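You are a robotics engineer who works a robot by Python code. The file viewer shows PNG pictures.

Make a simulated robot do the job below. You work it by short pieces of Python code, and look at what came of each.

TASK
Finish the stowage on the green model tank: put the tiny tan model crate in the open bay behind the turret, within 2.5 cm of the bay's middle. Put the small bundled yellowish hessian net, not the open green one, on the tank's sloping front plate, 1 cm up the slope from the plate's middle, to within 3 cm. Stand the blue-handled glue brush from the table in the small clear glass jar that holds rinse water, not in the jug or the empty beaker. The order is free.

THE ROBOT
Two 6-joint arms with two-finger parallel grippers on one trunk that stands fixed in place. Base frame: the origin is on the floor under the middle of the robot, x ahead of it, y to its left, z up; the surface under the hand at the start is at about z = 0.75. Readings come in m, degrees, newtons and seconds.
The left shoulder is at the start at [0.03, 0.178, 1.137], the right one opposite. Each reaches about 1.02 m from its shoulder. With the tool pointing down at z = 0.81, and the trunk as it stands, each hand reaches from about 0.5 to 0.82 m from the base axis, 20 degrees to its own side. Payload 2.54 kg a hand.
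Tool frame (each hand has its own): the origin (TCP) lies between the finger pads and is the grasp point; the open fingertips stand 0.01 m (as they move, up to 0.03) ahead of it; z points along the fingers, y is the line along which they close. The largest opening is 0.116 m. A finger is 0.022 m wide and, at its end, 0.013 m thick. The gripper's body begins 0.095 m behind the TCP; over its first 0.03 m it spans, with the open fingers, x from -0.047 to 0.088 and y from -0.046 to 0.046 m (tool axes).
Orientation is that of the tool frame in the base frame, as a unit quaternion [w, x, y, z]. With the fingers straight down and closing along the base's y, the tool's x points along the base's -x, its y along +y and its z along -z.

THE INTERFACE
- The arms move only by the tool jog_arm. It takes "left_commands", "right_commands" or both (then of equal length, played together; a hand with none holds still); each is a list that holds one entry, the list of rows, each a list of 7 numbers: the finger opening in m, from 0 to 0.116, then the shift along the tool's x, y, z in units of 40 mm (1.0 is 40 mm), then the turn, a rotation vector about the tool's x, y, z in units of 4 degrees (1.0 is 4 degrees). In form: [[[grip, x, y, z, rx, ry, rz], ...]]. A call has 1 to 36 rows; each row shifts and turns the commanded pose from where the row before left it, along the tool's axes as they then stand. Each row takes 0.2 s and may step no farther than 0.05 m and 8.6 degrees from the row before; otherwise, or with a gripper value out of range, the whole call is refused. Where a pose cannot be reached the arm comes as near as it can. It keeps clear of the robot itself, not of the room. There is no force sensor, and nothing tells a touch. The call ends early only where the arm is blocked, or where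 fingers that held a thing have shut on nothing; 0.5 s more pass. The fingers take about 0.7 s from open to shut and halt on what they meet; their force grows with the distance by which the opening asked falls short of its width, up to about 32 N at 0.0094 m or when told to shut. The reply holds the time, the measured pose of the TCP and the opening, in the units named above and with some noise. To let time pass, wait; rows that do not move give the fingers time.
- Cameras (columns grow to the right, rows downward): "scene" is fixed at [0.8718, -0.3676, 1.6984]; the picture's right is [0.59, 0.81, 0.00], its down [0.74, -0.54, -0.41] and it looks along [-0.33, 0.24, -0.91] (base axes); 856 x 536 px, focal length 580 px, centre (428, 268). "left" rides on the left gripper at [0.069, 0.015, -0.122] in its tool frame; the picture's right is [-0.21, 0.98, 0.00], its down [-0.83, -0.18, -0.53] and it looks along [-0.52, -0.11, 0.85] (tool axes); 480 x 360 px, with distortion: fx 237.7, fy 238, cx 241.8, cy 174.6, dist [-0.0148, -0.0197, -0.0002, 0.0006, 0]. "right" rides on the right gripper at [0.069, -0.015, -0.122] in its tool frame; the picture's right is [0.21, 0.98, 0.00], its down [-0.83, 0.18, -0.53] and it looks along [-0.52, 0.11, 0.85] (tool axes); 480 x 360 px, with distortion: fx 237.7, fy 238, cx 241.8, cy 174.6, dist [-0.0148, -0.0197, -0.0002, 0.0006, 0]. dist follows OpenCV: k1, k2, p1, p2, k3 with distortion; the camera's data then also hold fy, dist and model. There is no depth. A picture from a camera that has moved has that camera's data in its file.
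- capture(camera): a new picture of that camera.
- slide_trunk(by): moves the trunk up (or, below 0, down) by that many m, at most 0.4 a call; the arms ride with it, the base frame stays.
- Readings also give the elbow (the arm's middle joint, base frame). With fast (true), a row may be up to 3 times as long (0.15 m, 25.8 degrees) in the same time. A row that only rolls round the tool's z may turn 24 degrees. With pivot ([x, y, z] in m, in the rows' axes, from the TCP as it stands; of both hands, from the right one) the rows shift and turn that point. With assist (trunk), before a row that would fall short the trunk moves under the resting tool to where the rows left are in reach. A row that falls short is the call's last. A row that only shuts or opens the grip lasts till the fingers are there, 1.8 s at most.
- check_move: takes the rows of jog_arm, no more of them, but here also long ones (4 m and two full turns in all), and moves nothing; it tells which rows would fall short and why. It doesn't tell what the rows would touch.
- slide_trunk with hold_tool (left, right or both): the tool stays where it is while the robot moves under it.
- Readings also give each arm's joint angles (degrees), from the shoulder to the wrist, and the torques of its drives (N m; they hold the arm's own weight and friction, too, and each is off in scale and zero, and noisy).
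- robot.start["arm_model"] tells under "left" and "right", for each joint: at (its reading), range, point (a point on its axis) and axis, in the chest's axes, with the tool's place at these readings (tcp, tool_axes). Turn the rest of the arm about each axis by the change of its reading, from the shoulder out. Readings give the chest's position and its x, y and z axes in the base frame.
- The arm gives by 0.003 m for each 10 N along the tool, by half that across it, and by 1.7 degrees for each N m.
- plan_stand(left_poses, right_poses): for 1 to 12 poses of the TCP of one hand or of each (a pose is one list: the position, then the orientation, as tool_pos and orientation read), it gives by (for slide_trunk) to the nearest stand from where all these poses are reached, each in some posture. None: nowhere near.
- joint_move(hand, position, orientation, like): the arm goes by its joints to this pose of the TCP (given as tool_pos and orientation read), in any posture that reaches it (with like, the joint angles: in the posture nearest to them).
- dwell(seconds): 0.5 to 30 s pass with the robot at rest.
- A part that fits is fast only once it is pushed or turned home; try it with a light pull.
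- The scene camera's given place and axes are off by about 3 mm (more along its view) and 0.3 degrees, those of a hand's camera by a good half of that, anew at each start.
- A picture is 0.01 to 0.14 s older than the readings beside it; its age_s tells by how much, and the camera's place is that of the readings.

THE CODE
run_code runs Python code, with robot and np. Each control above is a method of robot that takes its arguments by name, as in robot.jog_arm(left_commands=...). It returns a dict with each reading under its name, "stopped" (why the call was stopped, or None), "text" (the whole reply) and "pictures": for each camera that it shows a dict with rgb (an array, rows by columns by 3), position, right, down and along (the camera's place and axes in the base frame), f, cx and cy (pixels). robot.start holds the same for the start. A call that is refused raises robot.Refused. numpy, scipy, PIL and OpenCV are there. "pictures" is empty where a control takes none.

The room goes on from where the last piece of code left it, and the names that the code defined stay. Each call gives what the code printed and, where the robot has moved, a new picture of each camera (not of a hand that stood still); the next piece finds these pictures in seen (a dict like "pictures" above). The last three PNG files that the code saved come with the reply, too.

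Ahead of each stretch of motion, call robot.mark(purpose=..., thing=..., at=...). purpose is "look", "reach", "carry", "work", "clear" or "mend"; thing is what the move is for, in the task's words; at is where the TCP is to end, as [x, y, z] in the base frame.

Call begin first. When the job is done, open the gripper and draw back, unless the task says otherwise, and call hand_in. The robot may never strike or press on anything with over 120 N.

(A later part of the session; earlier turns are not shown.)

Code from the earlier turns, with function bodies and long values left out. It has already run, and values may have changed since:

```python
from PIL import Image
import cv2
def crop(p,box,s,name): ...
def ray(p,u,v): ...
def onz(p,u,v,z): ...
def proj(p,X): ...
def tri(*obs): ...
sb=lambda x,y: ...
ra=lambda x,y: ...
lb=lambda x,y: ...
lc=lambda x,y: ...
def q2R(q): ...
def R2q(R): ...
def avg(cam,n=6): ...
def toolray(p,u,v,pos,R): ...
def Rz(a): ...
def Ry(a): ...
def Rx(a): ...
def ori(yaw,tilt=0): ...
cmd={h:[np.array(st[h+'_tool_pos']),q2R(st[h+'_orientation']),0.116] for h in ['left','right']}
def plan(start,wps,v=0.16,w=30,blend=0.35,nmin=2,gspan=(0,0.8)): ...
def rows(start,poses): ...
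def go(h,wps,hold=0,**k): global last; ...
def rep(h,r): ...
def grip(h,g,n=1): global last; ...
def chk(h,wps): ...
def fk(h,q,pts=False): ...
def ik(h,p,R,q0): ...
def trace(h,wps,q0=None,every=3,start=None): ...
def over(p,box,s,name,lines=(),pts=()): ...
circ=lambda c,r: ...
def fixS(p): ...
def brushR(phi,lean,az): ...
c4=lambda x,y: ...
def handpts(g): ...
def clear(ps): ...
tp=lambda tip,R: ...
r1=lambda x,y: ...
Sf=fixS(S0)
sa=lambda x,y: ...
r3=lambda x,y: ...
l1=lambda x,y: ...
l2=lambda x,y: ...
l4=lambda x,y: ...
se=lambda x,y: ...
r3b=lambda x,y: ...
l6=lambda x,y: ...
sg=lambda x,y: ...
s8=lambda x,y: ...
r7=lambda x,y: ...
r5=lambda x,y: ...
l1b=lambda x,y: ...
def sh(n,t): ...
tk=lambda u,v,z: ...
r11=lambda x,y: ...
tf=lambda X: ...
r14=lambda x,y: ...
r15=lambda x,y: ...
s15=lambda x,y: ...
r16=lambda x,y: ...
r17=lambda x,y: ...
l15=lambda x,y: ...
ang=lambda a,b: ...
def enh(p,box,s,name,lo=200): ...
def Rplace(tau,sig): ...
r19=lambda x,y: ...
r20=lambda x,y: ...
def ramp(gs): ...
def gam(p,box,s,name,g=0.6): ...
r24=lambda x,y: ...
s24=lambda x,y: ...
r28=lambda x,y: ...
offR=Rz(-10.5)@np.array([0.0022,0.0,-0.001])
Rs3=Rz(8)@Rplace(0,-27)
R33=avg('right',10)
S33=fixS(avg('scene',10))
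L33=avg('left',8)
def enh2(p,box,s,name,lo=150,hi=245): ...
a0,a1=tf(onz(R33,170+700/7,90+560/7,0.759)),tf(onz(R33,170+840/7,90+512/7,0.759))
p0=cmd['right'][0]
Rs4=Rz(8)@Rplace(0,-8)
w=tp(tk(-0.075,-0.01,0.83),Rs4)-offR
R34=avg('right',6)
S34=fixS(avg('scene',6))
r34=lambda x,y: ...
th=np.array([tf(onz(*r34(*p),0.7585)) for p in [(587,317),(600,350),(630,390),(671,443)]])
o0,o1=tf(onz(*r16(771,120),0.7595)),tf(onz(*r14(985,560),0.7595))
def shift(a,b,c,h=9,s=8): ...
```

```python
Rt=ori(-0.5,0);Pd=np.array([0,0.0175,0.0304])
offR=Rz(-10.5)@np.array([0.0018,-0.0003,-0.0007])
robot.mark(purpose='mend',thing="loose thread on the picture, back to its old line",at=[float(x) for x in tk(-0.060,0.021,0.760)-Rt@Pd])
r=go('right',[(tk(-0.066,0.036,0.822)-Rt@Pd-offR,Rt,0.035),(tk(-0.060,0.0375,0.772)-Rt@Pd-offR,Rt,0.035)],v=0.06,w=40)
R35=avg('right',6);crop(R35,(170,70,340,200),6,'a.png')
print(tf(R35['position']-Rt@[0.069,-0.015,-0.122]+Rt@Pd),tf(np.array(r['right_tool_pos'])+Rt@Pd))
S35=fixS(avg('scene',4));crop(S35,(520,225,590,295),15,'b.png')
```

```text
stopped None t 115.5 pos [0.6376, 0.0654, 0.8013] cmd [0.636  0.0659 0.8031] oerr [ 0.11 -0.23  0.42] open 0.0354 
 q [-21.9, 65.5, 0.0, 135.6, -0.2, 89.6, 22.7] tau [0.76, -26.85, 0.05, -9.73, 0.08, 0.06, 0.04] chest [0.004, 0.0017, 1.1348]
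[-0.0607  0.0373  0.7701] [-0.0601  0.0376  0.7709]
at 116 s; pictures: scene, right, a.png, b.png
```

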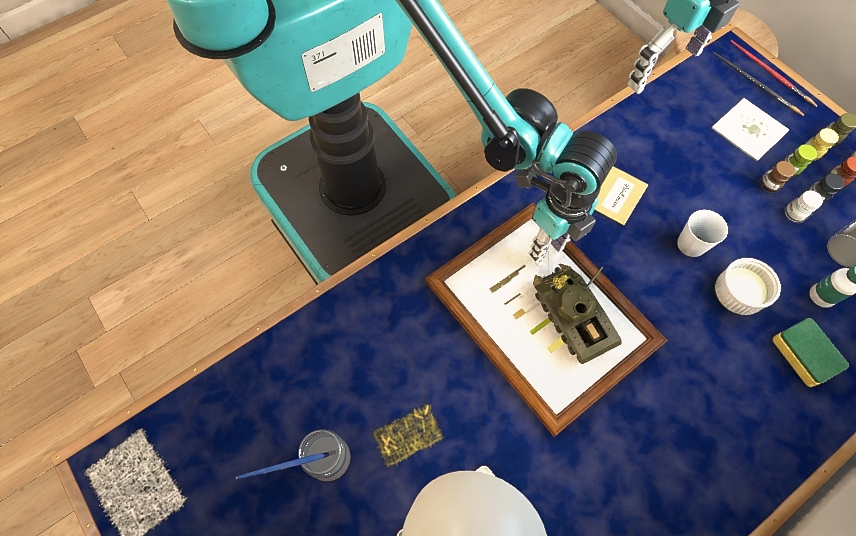

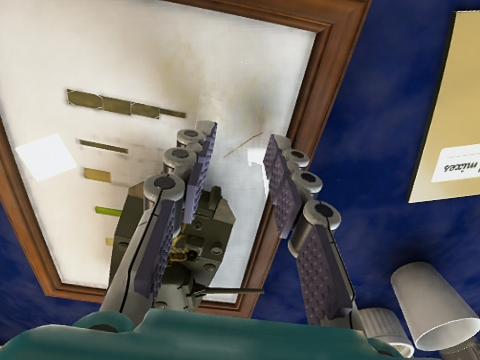

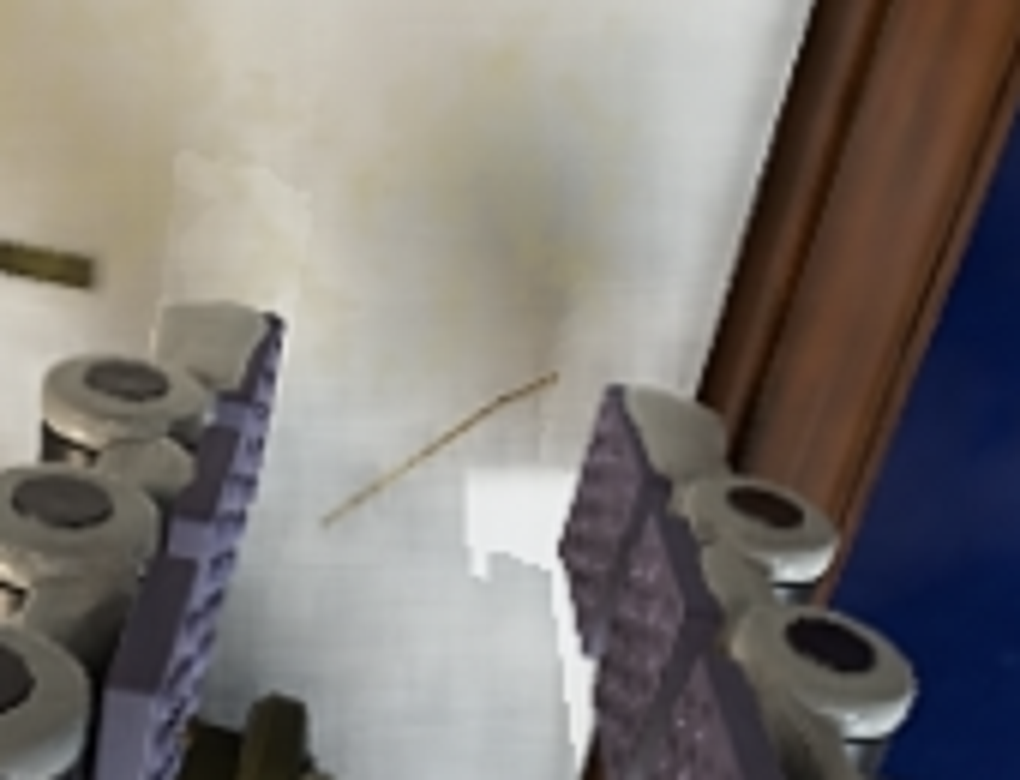

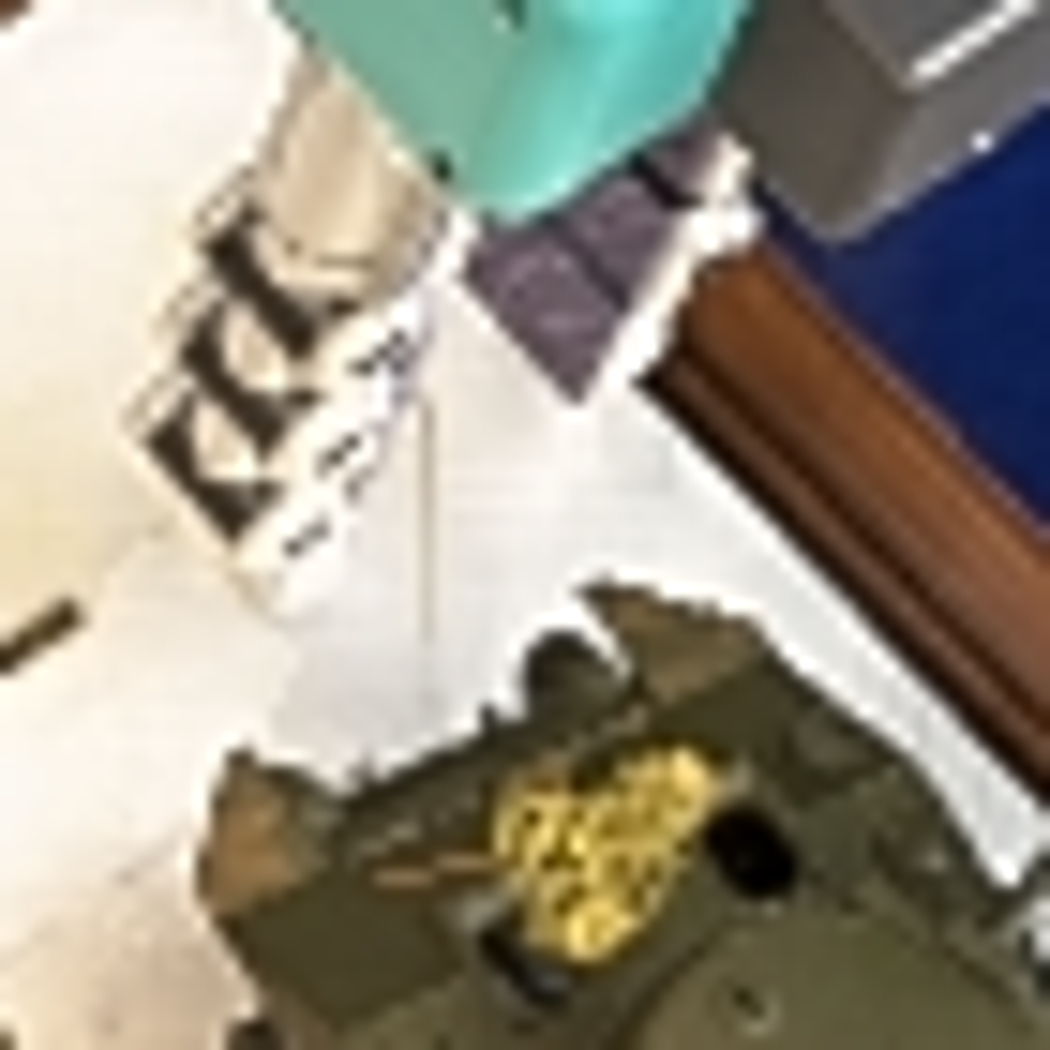

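```python
r35=lambda x,y:(R35,170+x/6,70+y/6)
f0=tf(onz(*r35(558,375),0.7595));print(f0,tf(onz(*r35(324,526),0.7595)),tf(tri(r35(558,375),r34(587,317))[0]))
lip=tf(onz(*r35(697,395),0.7595));print('lip',lip,tf(onz(*r35(810,5),0.7595)))
if f0[1]<0.0355 and lip[1]>0.0505:
    r=go('right',[(cmd['right'][0]+[0,0,-0.0122],Rt,0.035)],v=0.02)
    R36=avg('right',4);crop(R36,(170,70,340,200),6,'a.png')
    print(tf(R36['position']-Rt@[0.069,-0.015,-0.122]+Rt@Pd),tf(np.array(r['right_tool_pos'])+Rt@Pd))
```

```text
[-0.0661  0.0328  0.7595] [-0.0357  0.0135  0.7595] [-0.0639  0.0343  0.7533]
lip [-0.0702  0.0497  0.7595] [-0.1144  0.0399  0.7595]
at 116 s; pictures: none, as the robot has not moved
```

```python
r=go('right',[(cmd['right'][0]+[0,-0.0014,-0.0122],Rt,0.035)],v=0.02)
R36=avg('right',4);crop(R36,(170,70,340,200),6,'a.png')
print(tf(R36['position']-Rt@[0.069,-0.015,-0.122]+Rt@Pd),tf(np.array(r['right_tool_pos'])+Rt@Pd))
```

```text
stopped None t 116.9 pos [0.6379, 0.064, 0.7903] cmd [0.636  0.0645 0.7909] oerr [ 0.11 -0.23  0.42] open 0.0354 
 q [-21.8, 66.9, 0.0, 136.4, -0.2, 89.6, 22.6] tau [0.67, -26.86, -0.02, -9.73, 0.14, 0.12, 0.05] chest [0.0039, 0.0017, 1.1348]
[-0.0593  0.0363  0.7589] [-0.0596  0.0363  0.7599]
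at 117 s; pictures: scene, right, a.png
```

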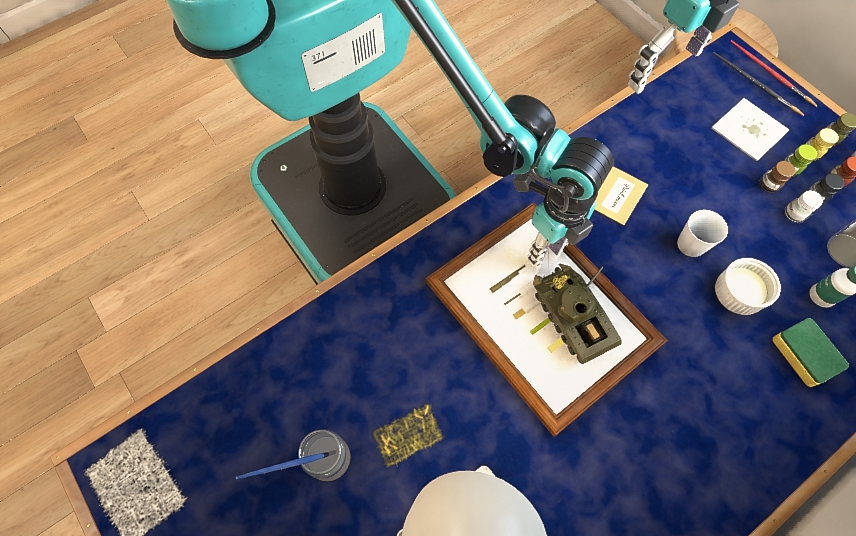

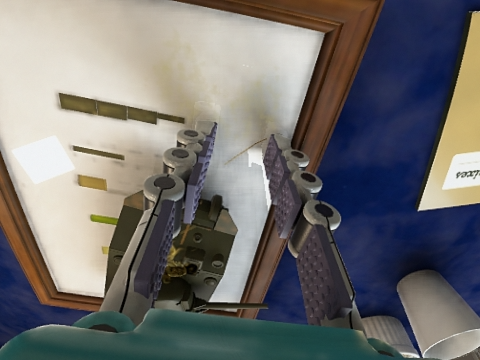

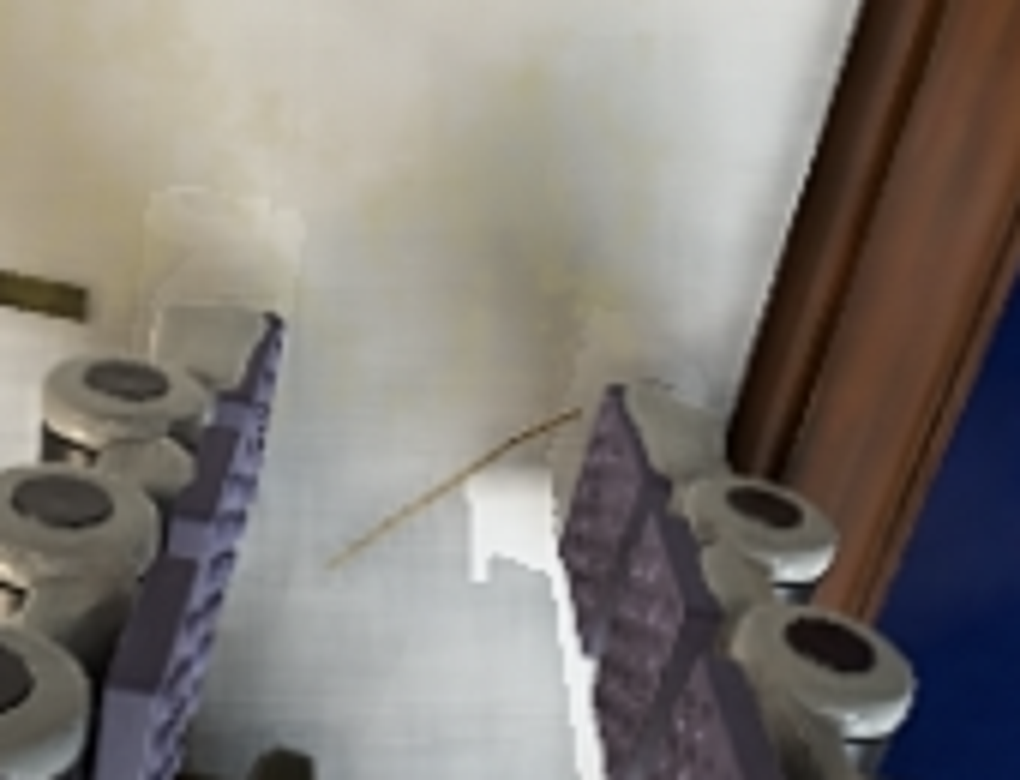

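```python
r=go('right',[(cmd['right'][0]+[0,0,-0.0018],Rt,0.035)],v=0.02)
t=r['right_joint torques']
touch=(t[3]>-9.3 and t[1]>-26.3) or r['right_tool_pos'][2]>0.7894
print('touch',touch)
dz=0 if touch else -0.001
p0=cmd['right'][0]
r=go('right',[(p0+[0,-0.001,dz],Rt,0.035),(p0+[0,-0.011,dz],Rt,0.035)],v=0.012)
R37=avg('right',4);crop(R37,(170,70,340,200),6,'a.png')
print(tf(R37['position']-Rt@[0.069,-0.015,-0.122]+Rt@Pd),tf(np.array(r['right_tool_pos'])+Rt@Pd))
```

```text
stopped None t 117.6 pos [0.638, 0.064, 0.7903] cmd [0.636  0.0645 0.7891] oerr [-0.   -0.11  0.42] open 0.0354 
 q [-21.7, 67.0, 0.0, 136.4, -0.1, 89.6, 22.5] tau [0.66, -25.53, -0.01, -9.03, 0.07, 0.09, 0.02] chest [0.0035, 0.0016, 1.1349]
touch True
stopped None t 119.3 pos [0.6385, 0.0543, 0.7914] cmd [0.636  0.0535 0.7891] oerr [-0.23 -0.23  0.3 ] open 0.0354 
 q [-20.9, 66.5, 0.0, 137.1, 0.1, 89.6, 21.7] tau [2.65, -25.81, -0.08, -8.4, -0.74, 0.42, -0.04] chest [0.0035, 0.0019, 1.1348]
[-0.0572  0.025   0.7593] [-0.0572  0.0268  0.761 ]
at 119 s; pictures: scene, right, a.png
```

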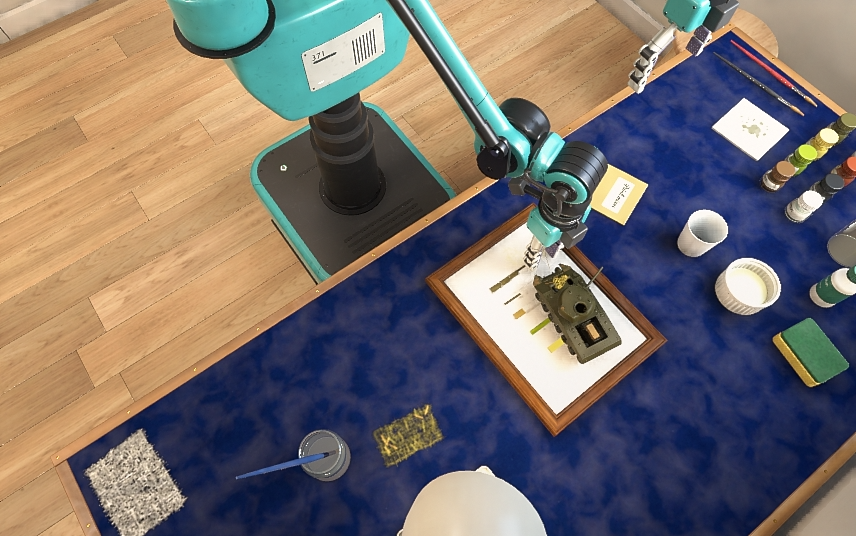

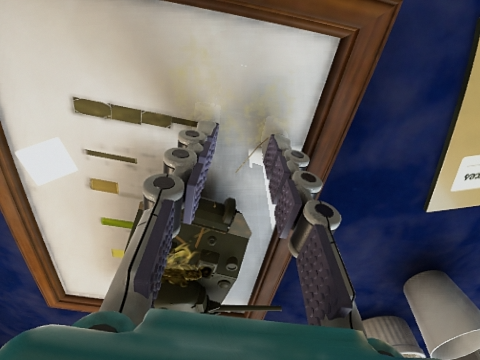

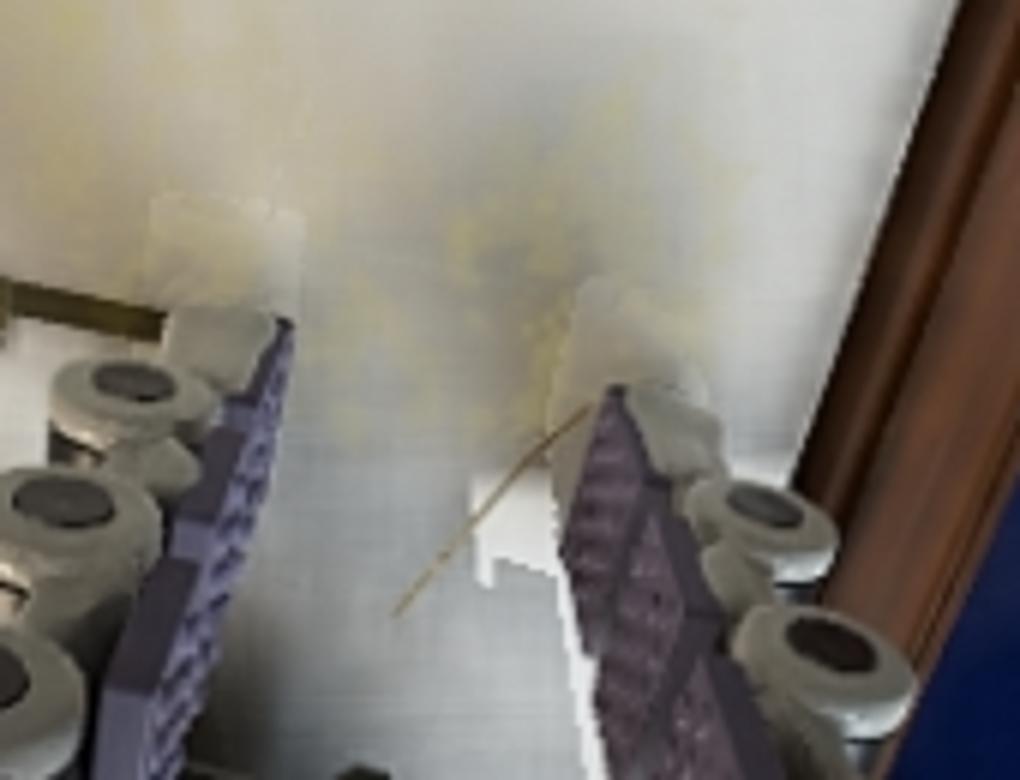

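```python
r37=lambda x,y:(R37,170+x/6,70+y/6)
a0,a1=tf(onz(*r37(590,408),0.7595)),tf(onz(*r37(395,615),0.7595));print(a0,a1,ang(a0,a1))
p0=cmd['right'][0]
r=go('right',[(p0+[0,-0.0085,0.0004],Rt,0.035)],v=0.012)
R38=avg('right',4);crop(R38,(170,70,340,200),6,'a.png')
p0=cmd['right'][0];w=p0+[-0.008,0.003,0.07]
robot.mark(purpose='clear',thing="loose thread on the picture",at=[float(x) for x in w])
r=go('right',[(p0+[0,0.002,0.003],Rt,0.035),(w,Rt,0.035)],v=0.05)
R39=avg('right',6);crop(R39,(170,40,340,190),6,'b.png')
S39=fixS(avg('scene',4));crop(S39,(510,230,640,375),8,'c.png')
```

```text
[-0.0644  0.0236  0.7595] [-0.0298  0.0129  0.7595] -17.18414800815659
stopped None t 120.6 pos [0.637, 0.0474, 0.7901] cmd [0.636  0.045  0.7895] oerr [-0.23 -0.23  0.3 ] open 0.0354 
 q [-20.3, 66.1, 0.0, 137.7, 0.1, 89.5, 21.1] tau [2.9, -25.26, -0.41, -8.4, -0.79, 0.47, -0.02] chest [0.0035, 0.0018, 1.1348]
stopped None t 123.0 pos [0.6294, 0.0482, 0.8586] cmd [0.628  0.048  0.8595] oerr [ 0.11 -0.34  0.19] open 0.0354 
 q [-20.8, 57.2, 0.0, 132.9, -0.2, 89.6, 21.5] tau [0.1, -26.58, -0.19, -10.29, 0.1, 0.12, 0.07] chest [0.0038, 0.0016, 1.1348]
at 123 s; pictures: scene, right, a.png, b.png, c.png
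```

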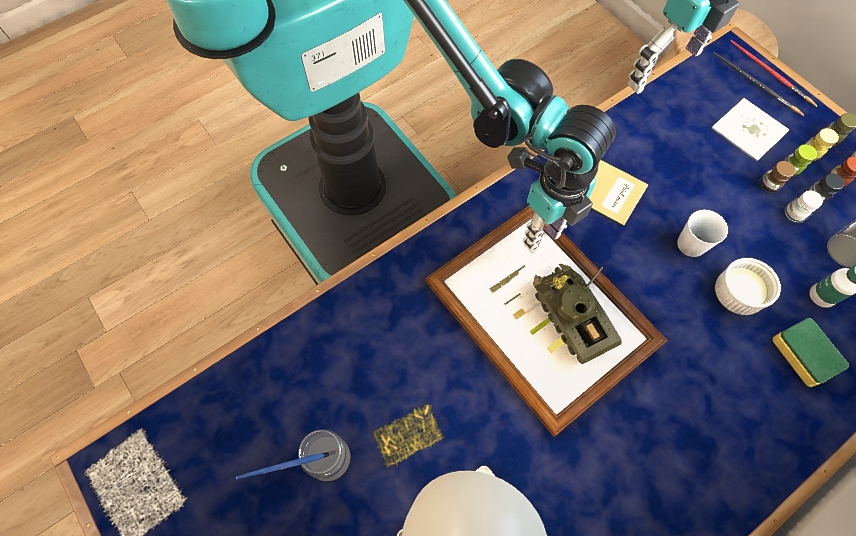

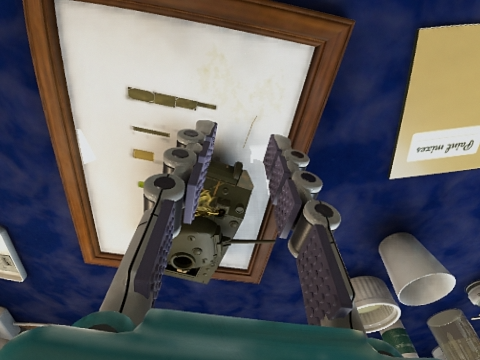

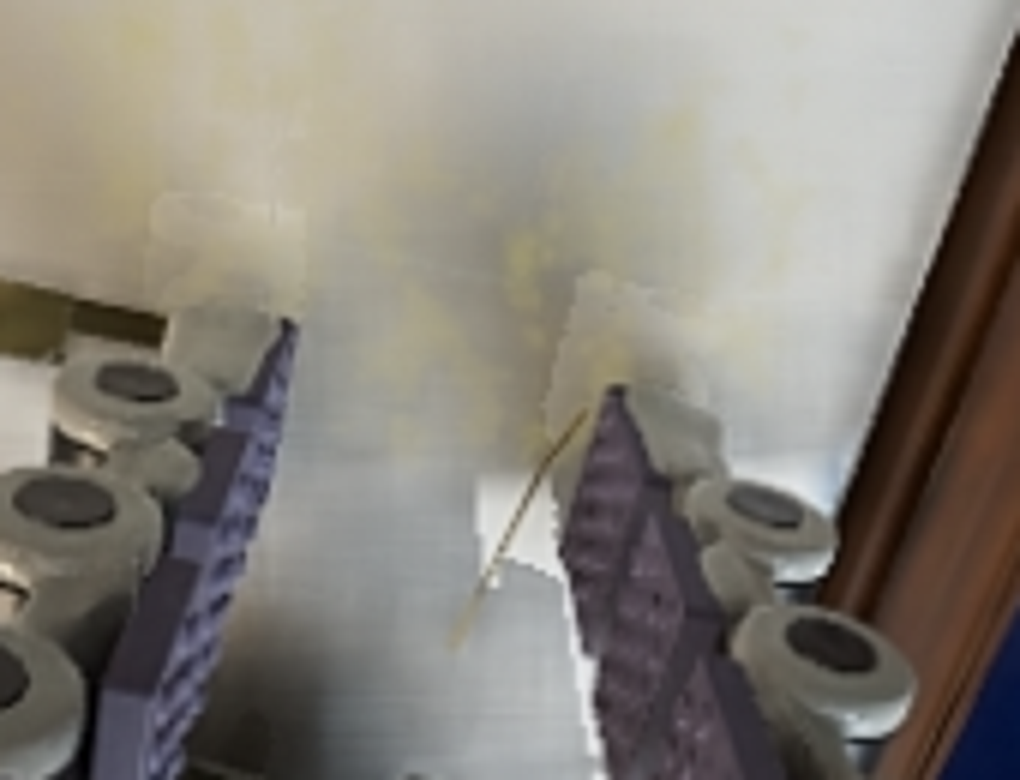

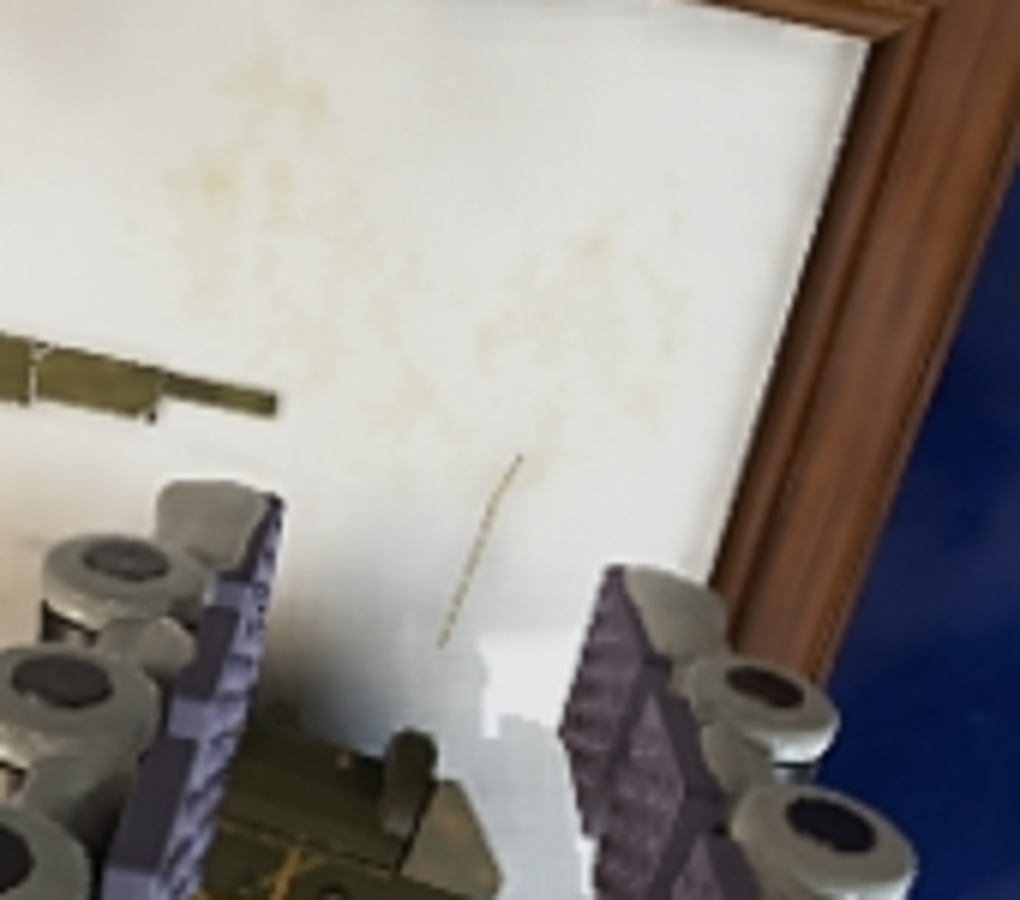

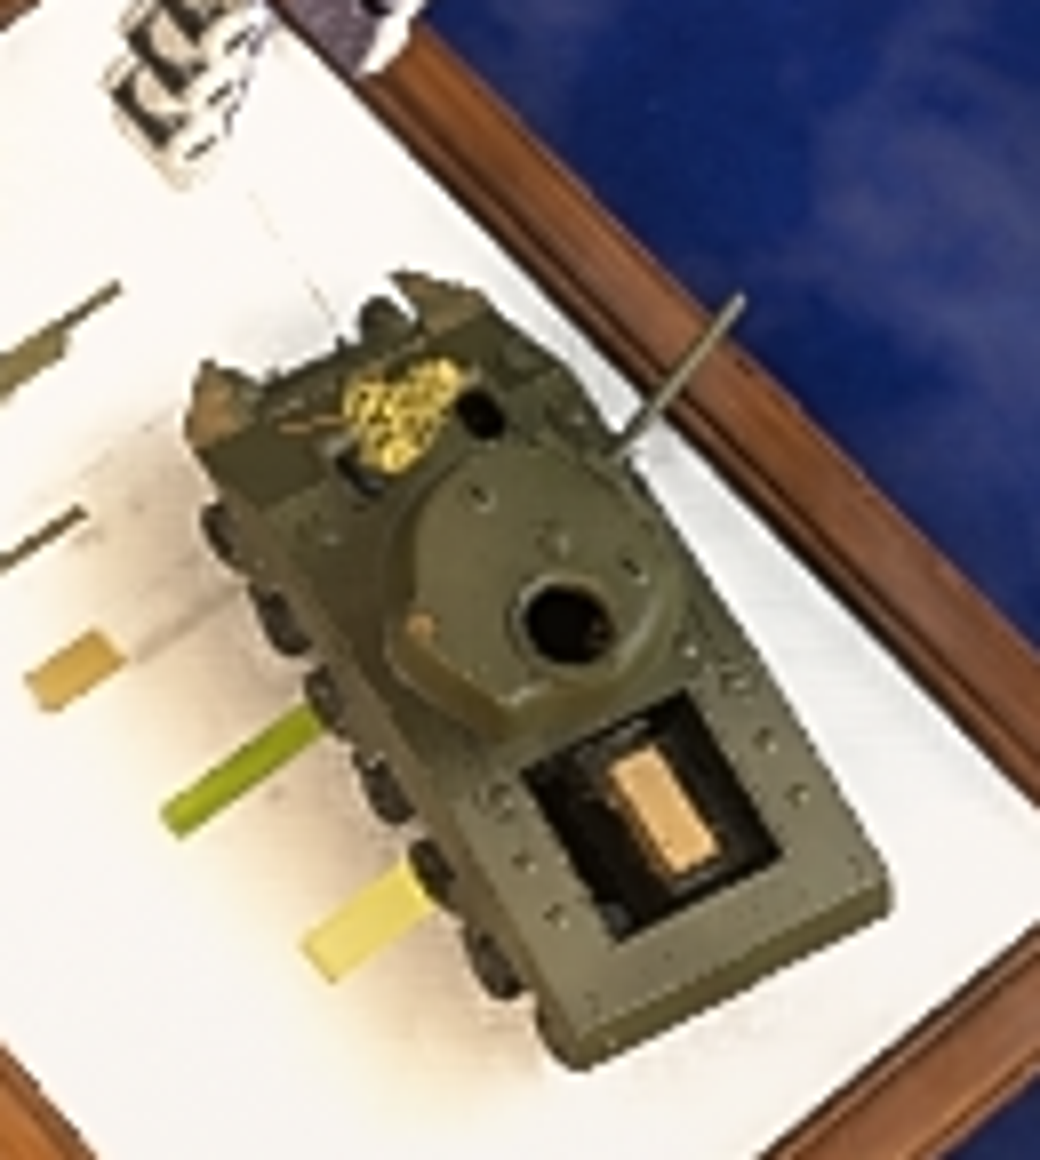

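```python
r39=lambda x,y:(R39,170+x/6,40+y/6)
th=[tf(onz(*r39(*p),0.7595)) for p in [(522,455),(497,497),(440,648)]];print(th,ang(th[0],th[2]),ang(th[0],th[1]),ang(th[1],th[2]))
w=np.array([0.54,-0.15,0.98])
robot.mark(purpose='clear',thing="green model tank",at=[float(x) for x in w])
r=go('right',[(cmd['right'][0]+[-0.035,-0.03,0.05],Rt,0.035),(w,ori(0,0),0.116)],v=0.16)
Sa=fixS(avg('scene',5))
robot.dwell(seconds=4)
Sb=fixS(avg('scene',5));Rb_=avg('right',4)
print('creep net',shift(Sa,Sb,(560,282),7),'crate',shift(Sa,Sb,(593,331),7),'brush',shift(Sa,Sb,(241,477),7))
for n,c in [('frame',(664,340)),('jar',(338,468)),('green net',(408,436)),('note',(600,187)),('cup',(702,233)),('ramekin',(747,286))]: print(n,shift(Sf,Sb,c,14))
s39=lambda x,y:(Sb,510+x/8,230+y/8)
bay=np.mean([onz(*s39(*p),0.806) for p in [(520,770),(687,690),(782,862),(617,942)]],0);cr=onz(*s39(663,808),0.81);print('crate-bay',cr-bay)
net=tri(r34(900,670),s39(402,412))[0];print('net-target',tf(net)-np.array([0.007+0.006,-0.001,0.808]))
crop(Sb,(510,230,640,375),8,'a.png');crop(Sb,(220,400,380,510),7,'b.png')
```

```text
[array([-0.0655,  0.0158,  0.7595]), array([-0.0576,  0.0149,  0.7595]), array([-0.0294,  0.0166,  0.7595])] 1.2695047767514245 -6.499346279654574 3.4498259042460444
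stopped None t 126.0 pos [0.542, -0.1506, 0.9787] cmd [ 0.54 -0.15  0.98] oerr [ 0.23 -0.23  0.11] open 0.1155 
 q [-3.2, 28.5, 0.0, 132.8, -0.2, 89.6, 3.3] tau [-0.05, -19.33, -0.01, -10.47, -0.01, 0.14, 0.08] chest [0.0039, 0.0001, 1.1367]
creep net (array([0., 0.]), 0.9915376901626587) crate (array([0., 0.]), 0.9979056715965271) brush (array([0., 0.]), 0.9995379447937012)
frame (array([0., 0.]), 0.9990500807762146)
jar (array([0., 0.]), 0.8991240859031677)
green net (array([0., 0.]), 0.9975522756576538)
note (array([0., 0.]), 0.9983696341514587)
cup (array([0., 0.]), 0.9955946803092957)
ramekin (array([0., 0.]), 0.9963720440864563)
crate-bay [0.0006057  0.00117999 0.004     ]
net-target [-0.0017 -0.0034  0.0097]
at 130 s; pictures: scene, right, a.png, b.png
```

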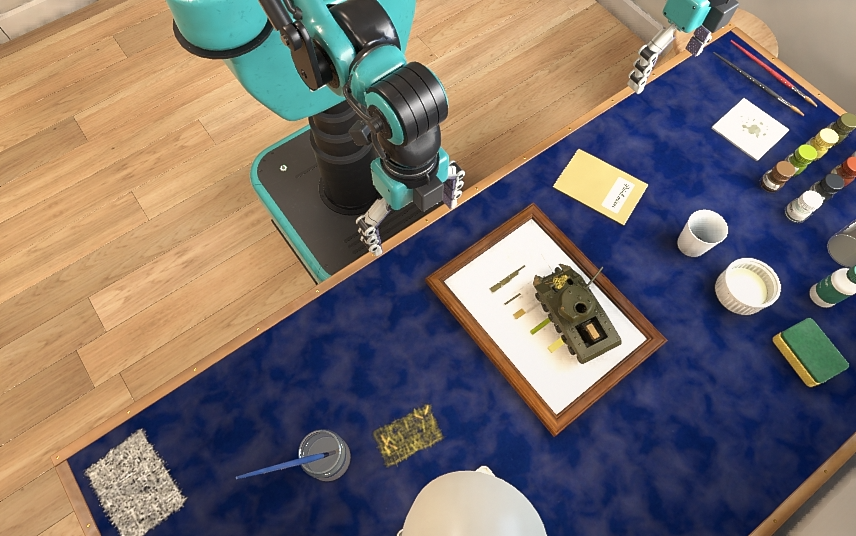

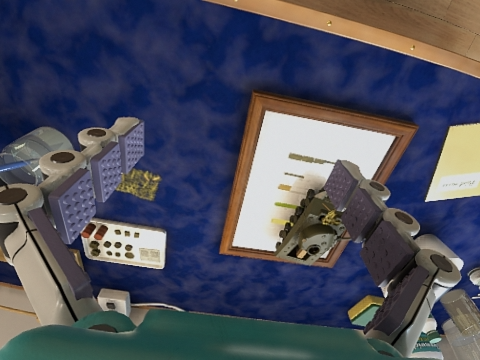

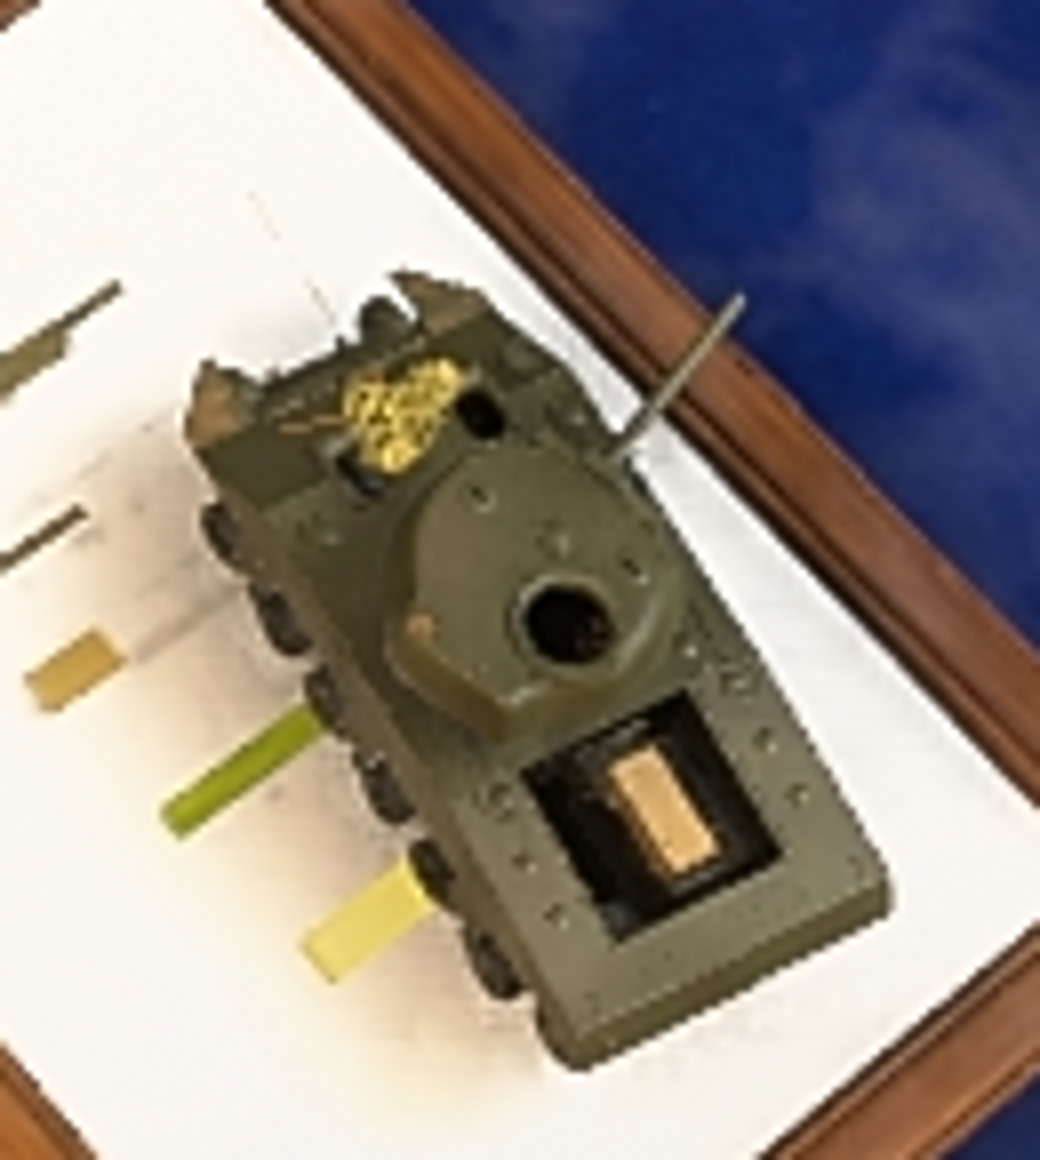

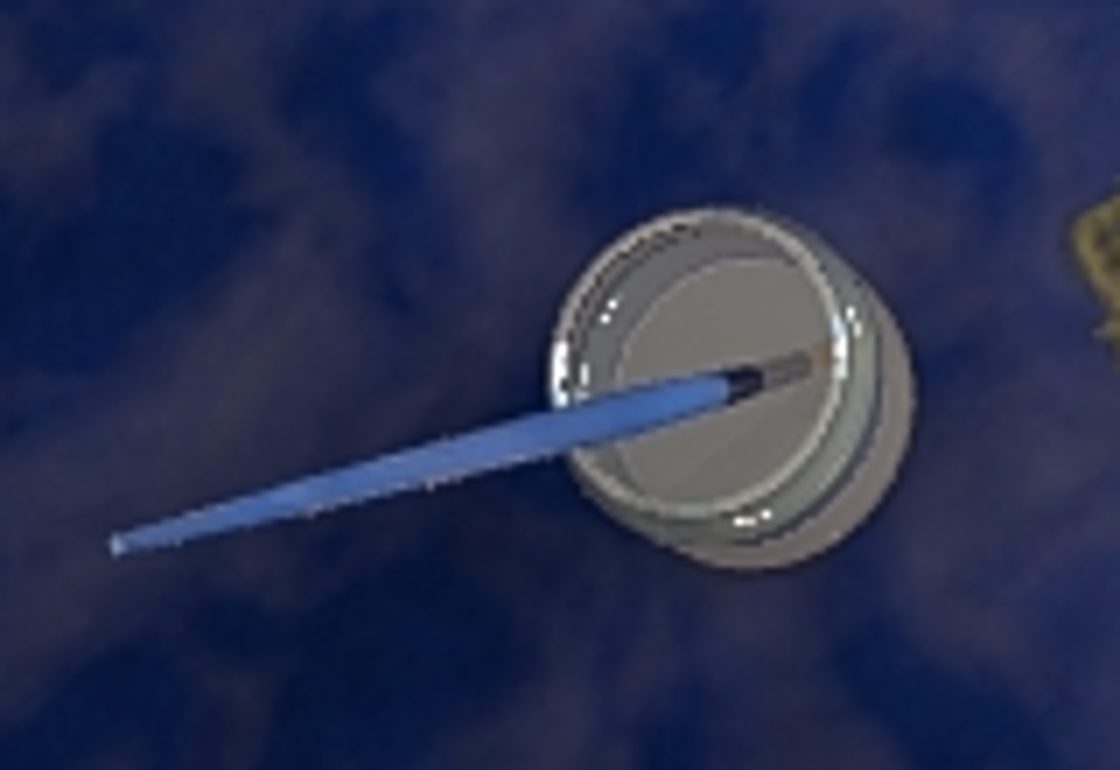

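Request:
hand_in()

```text
Handed in.
```

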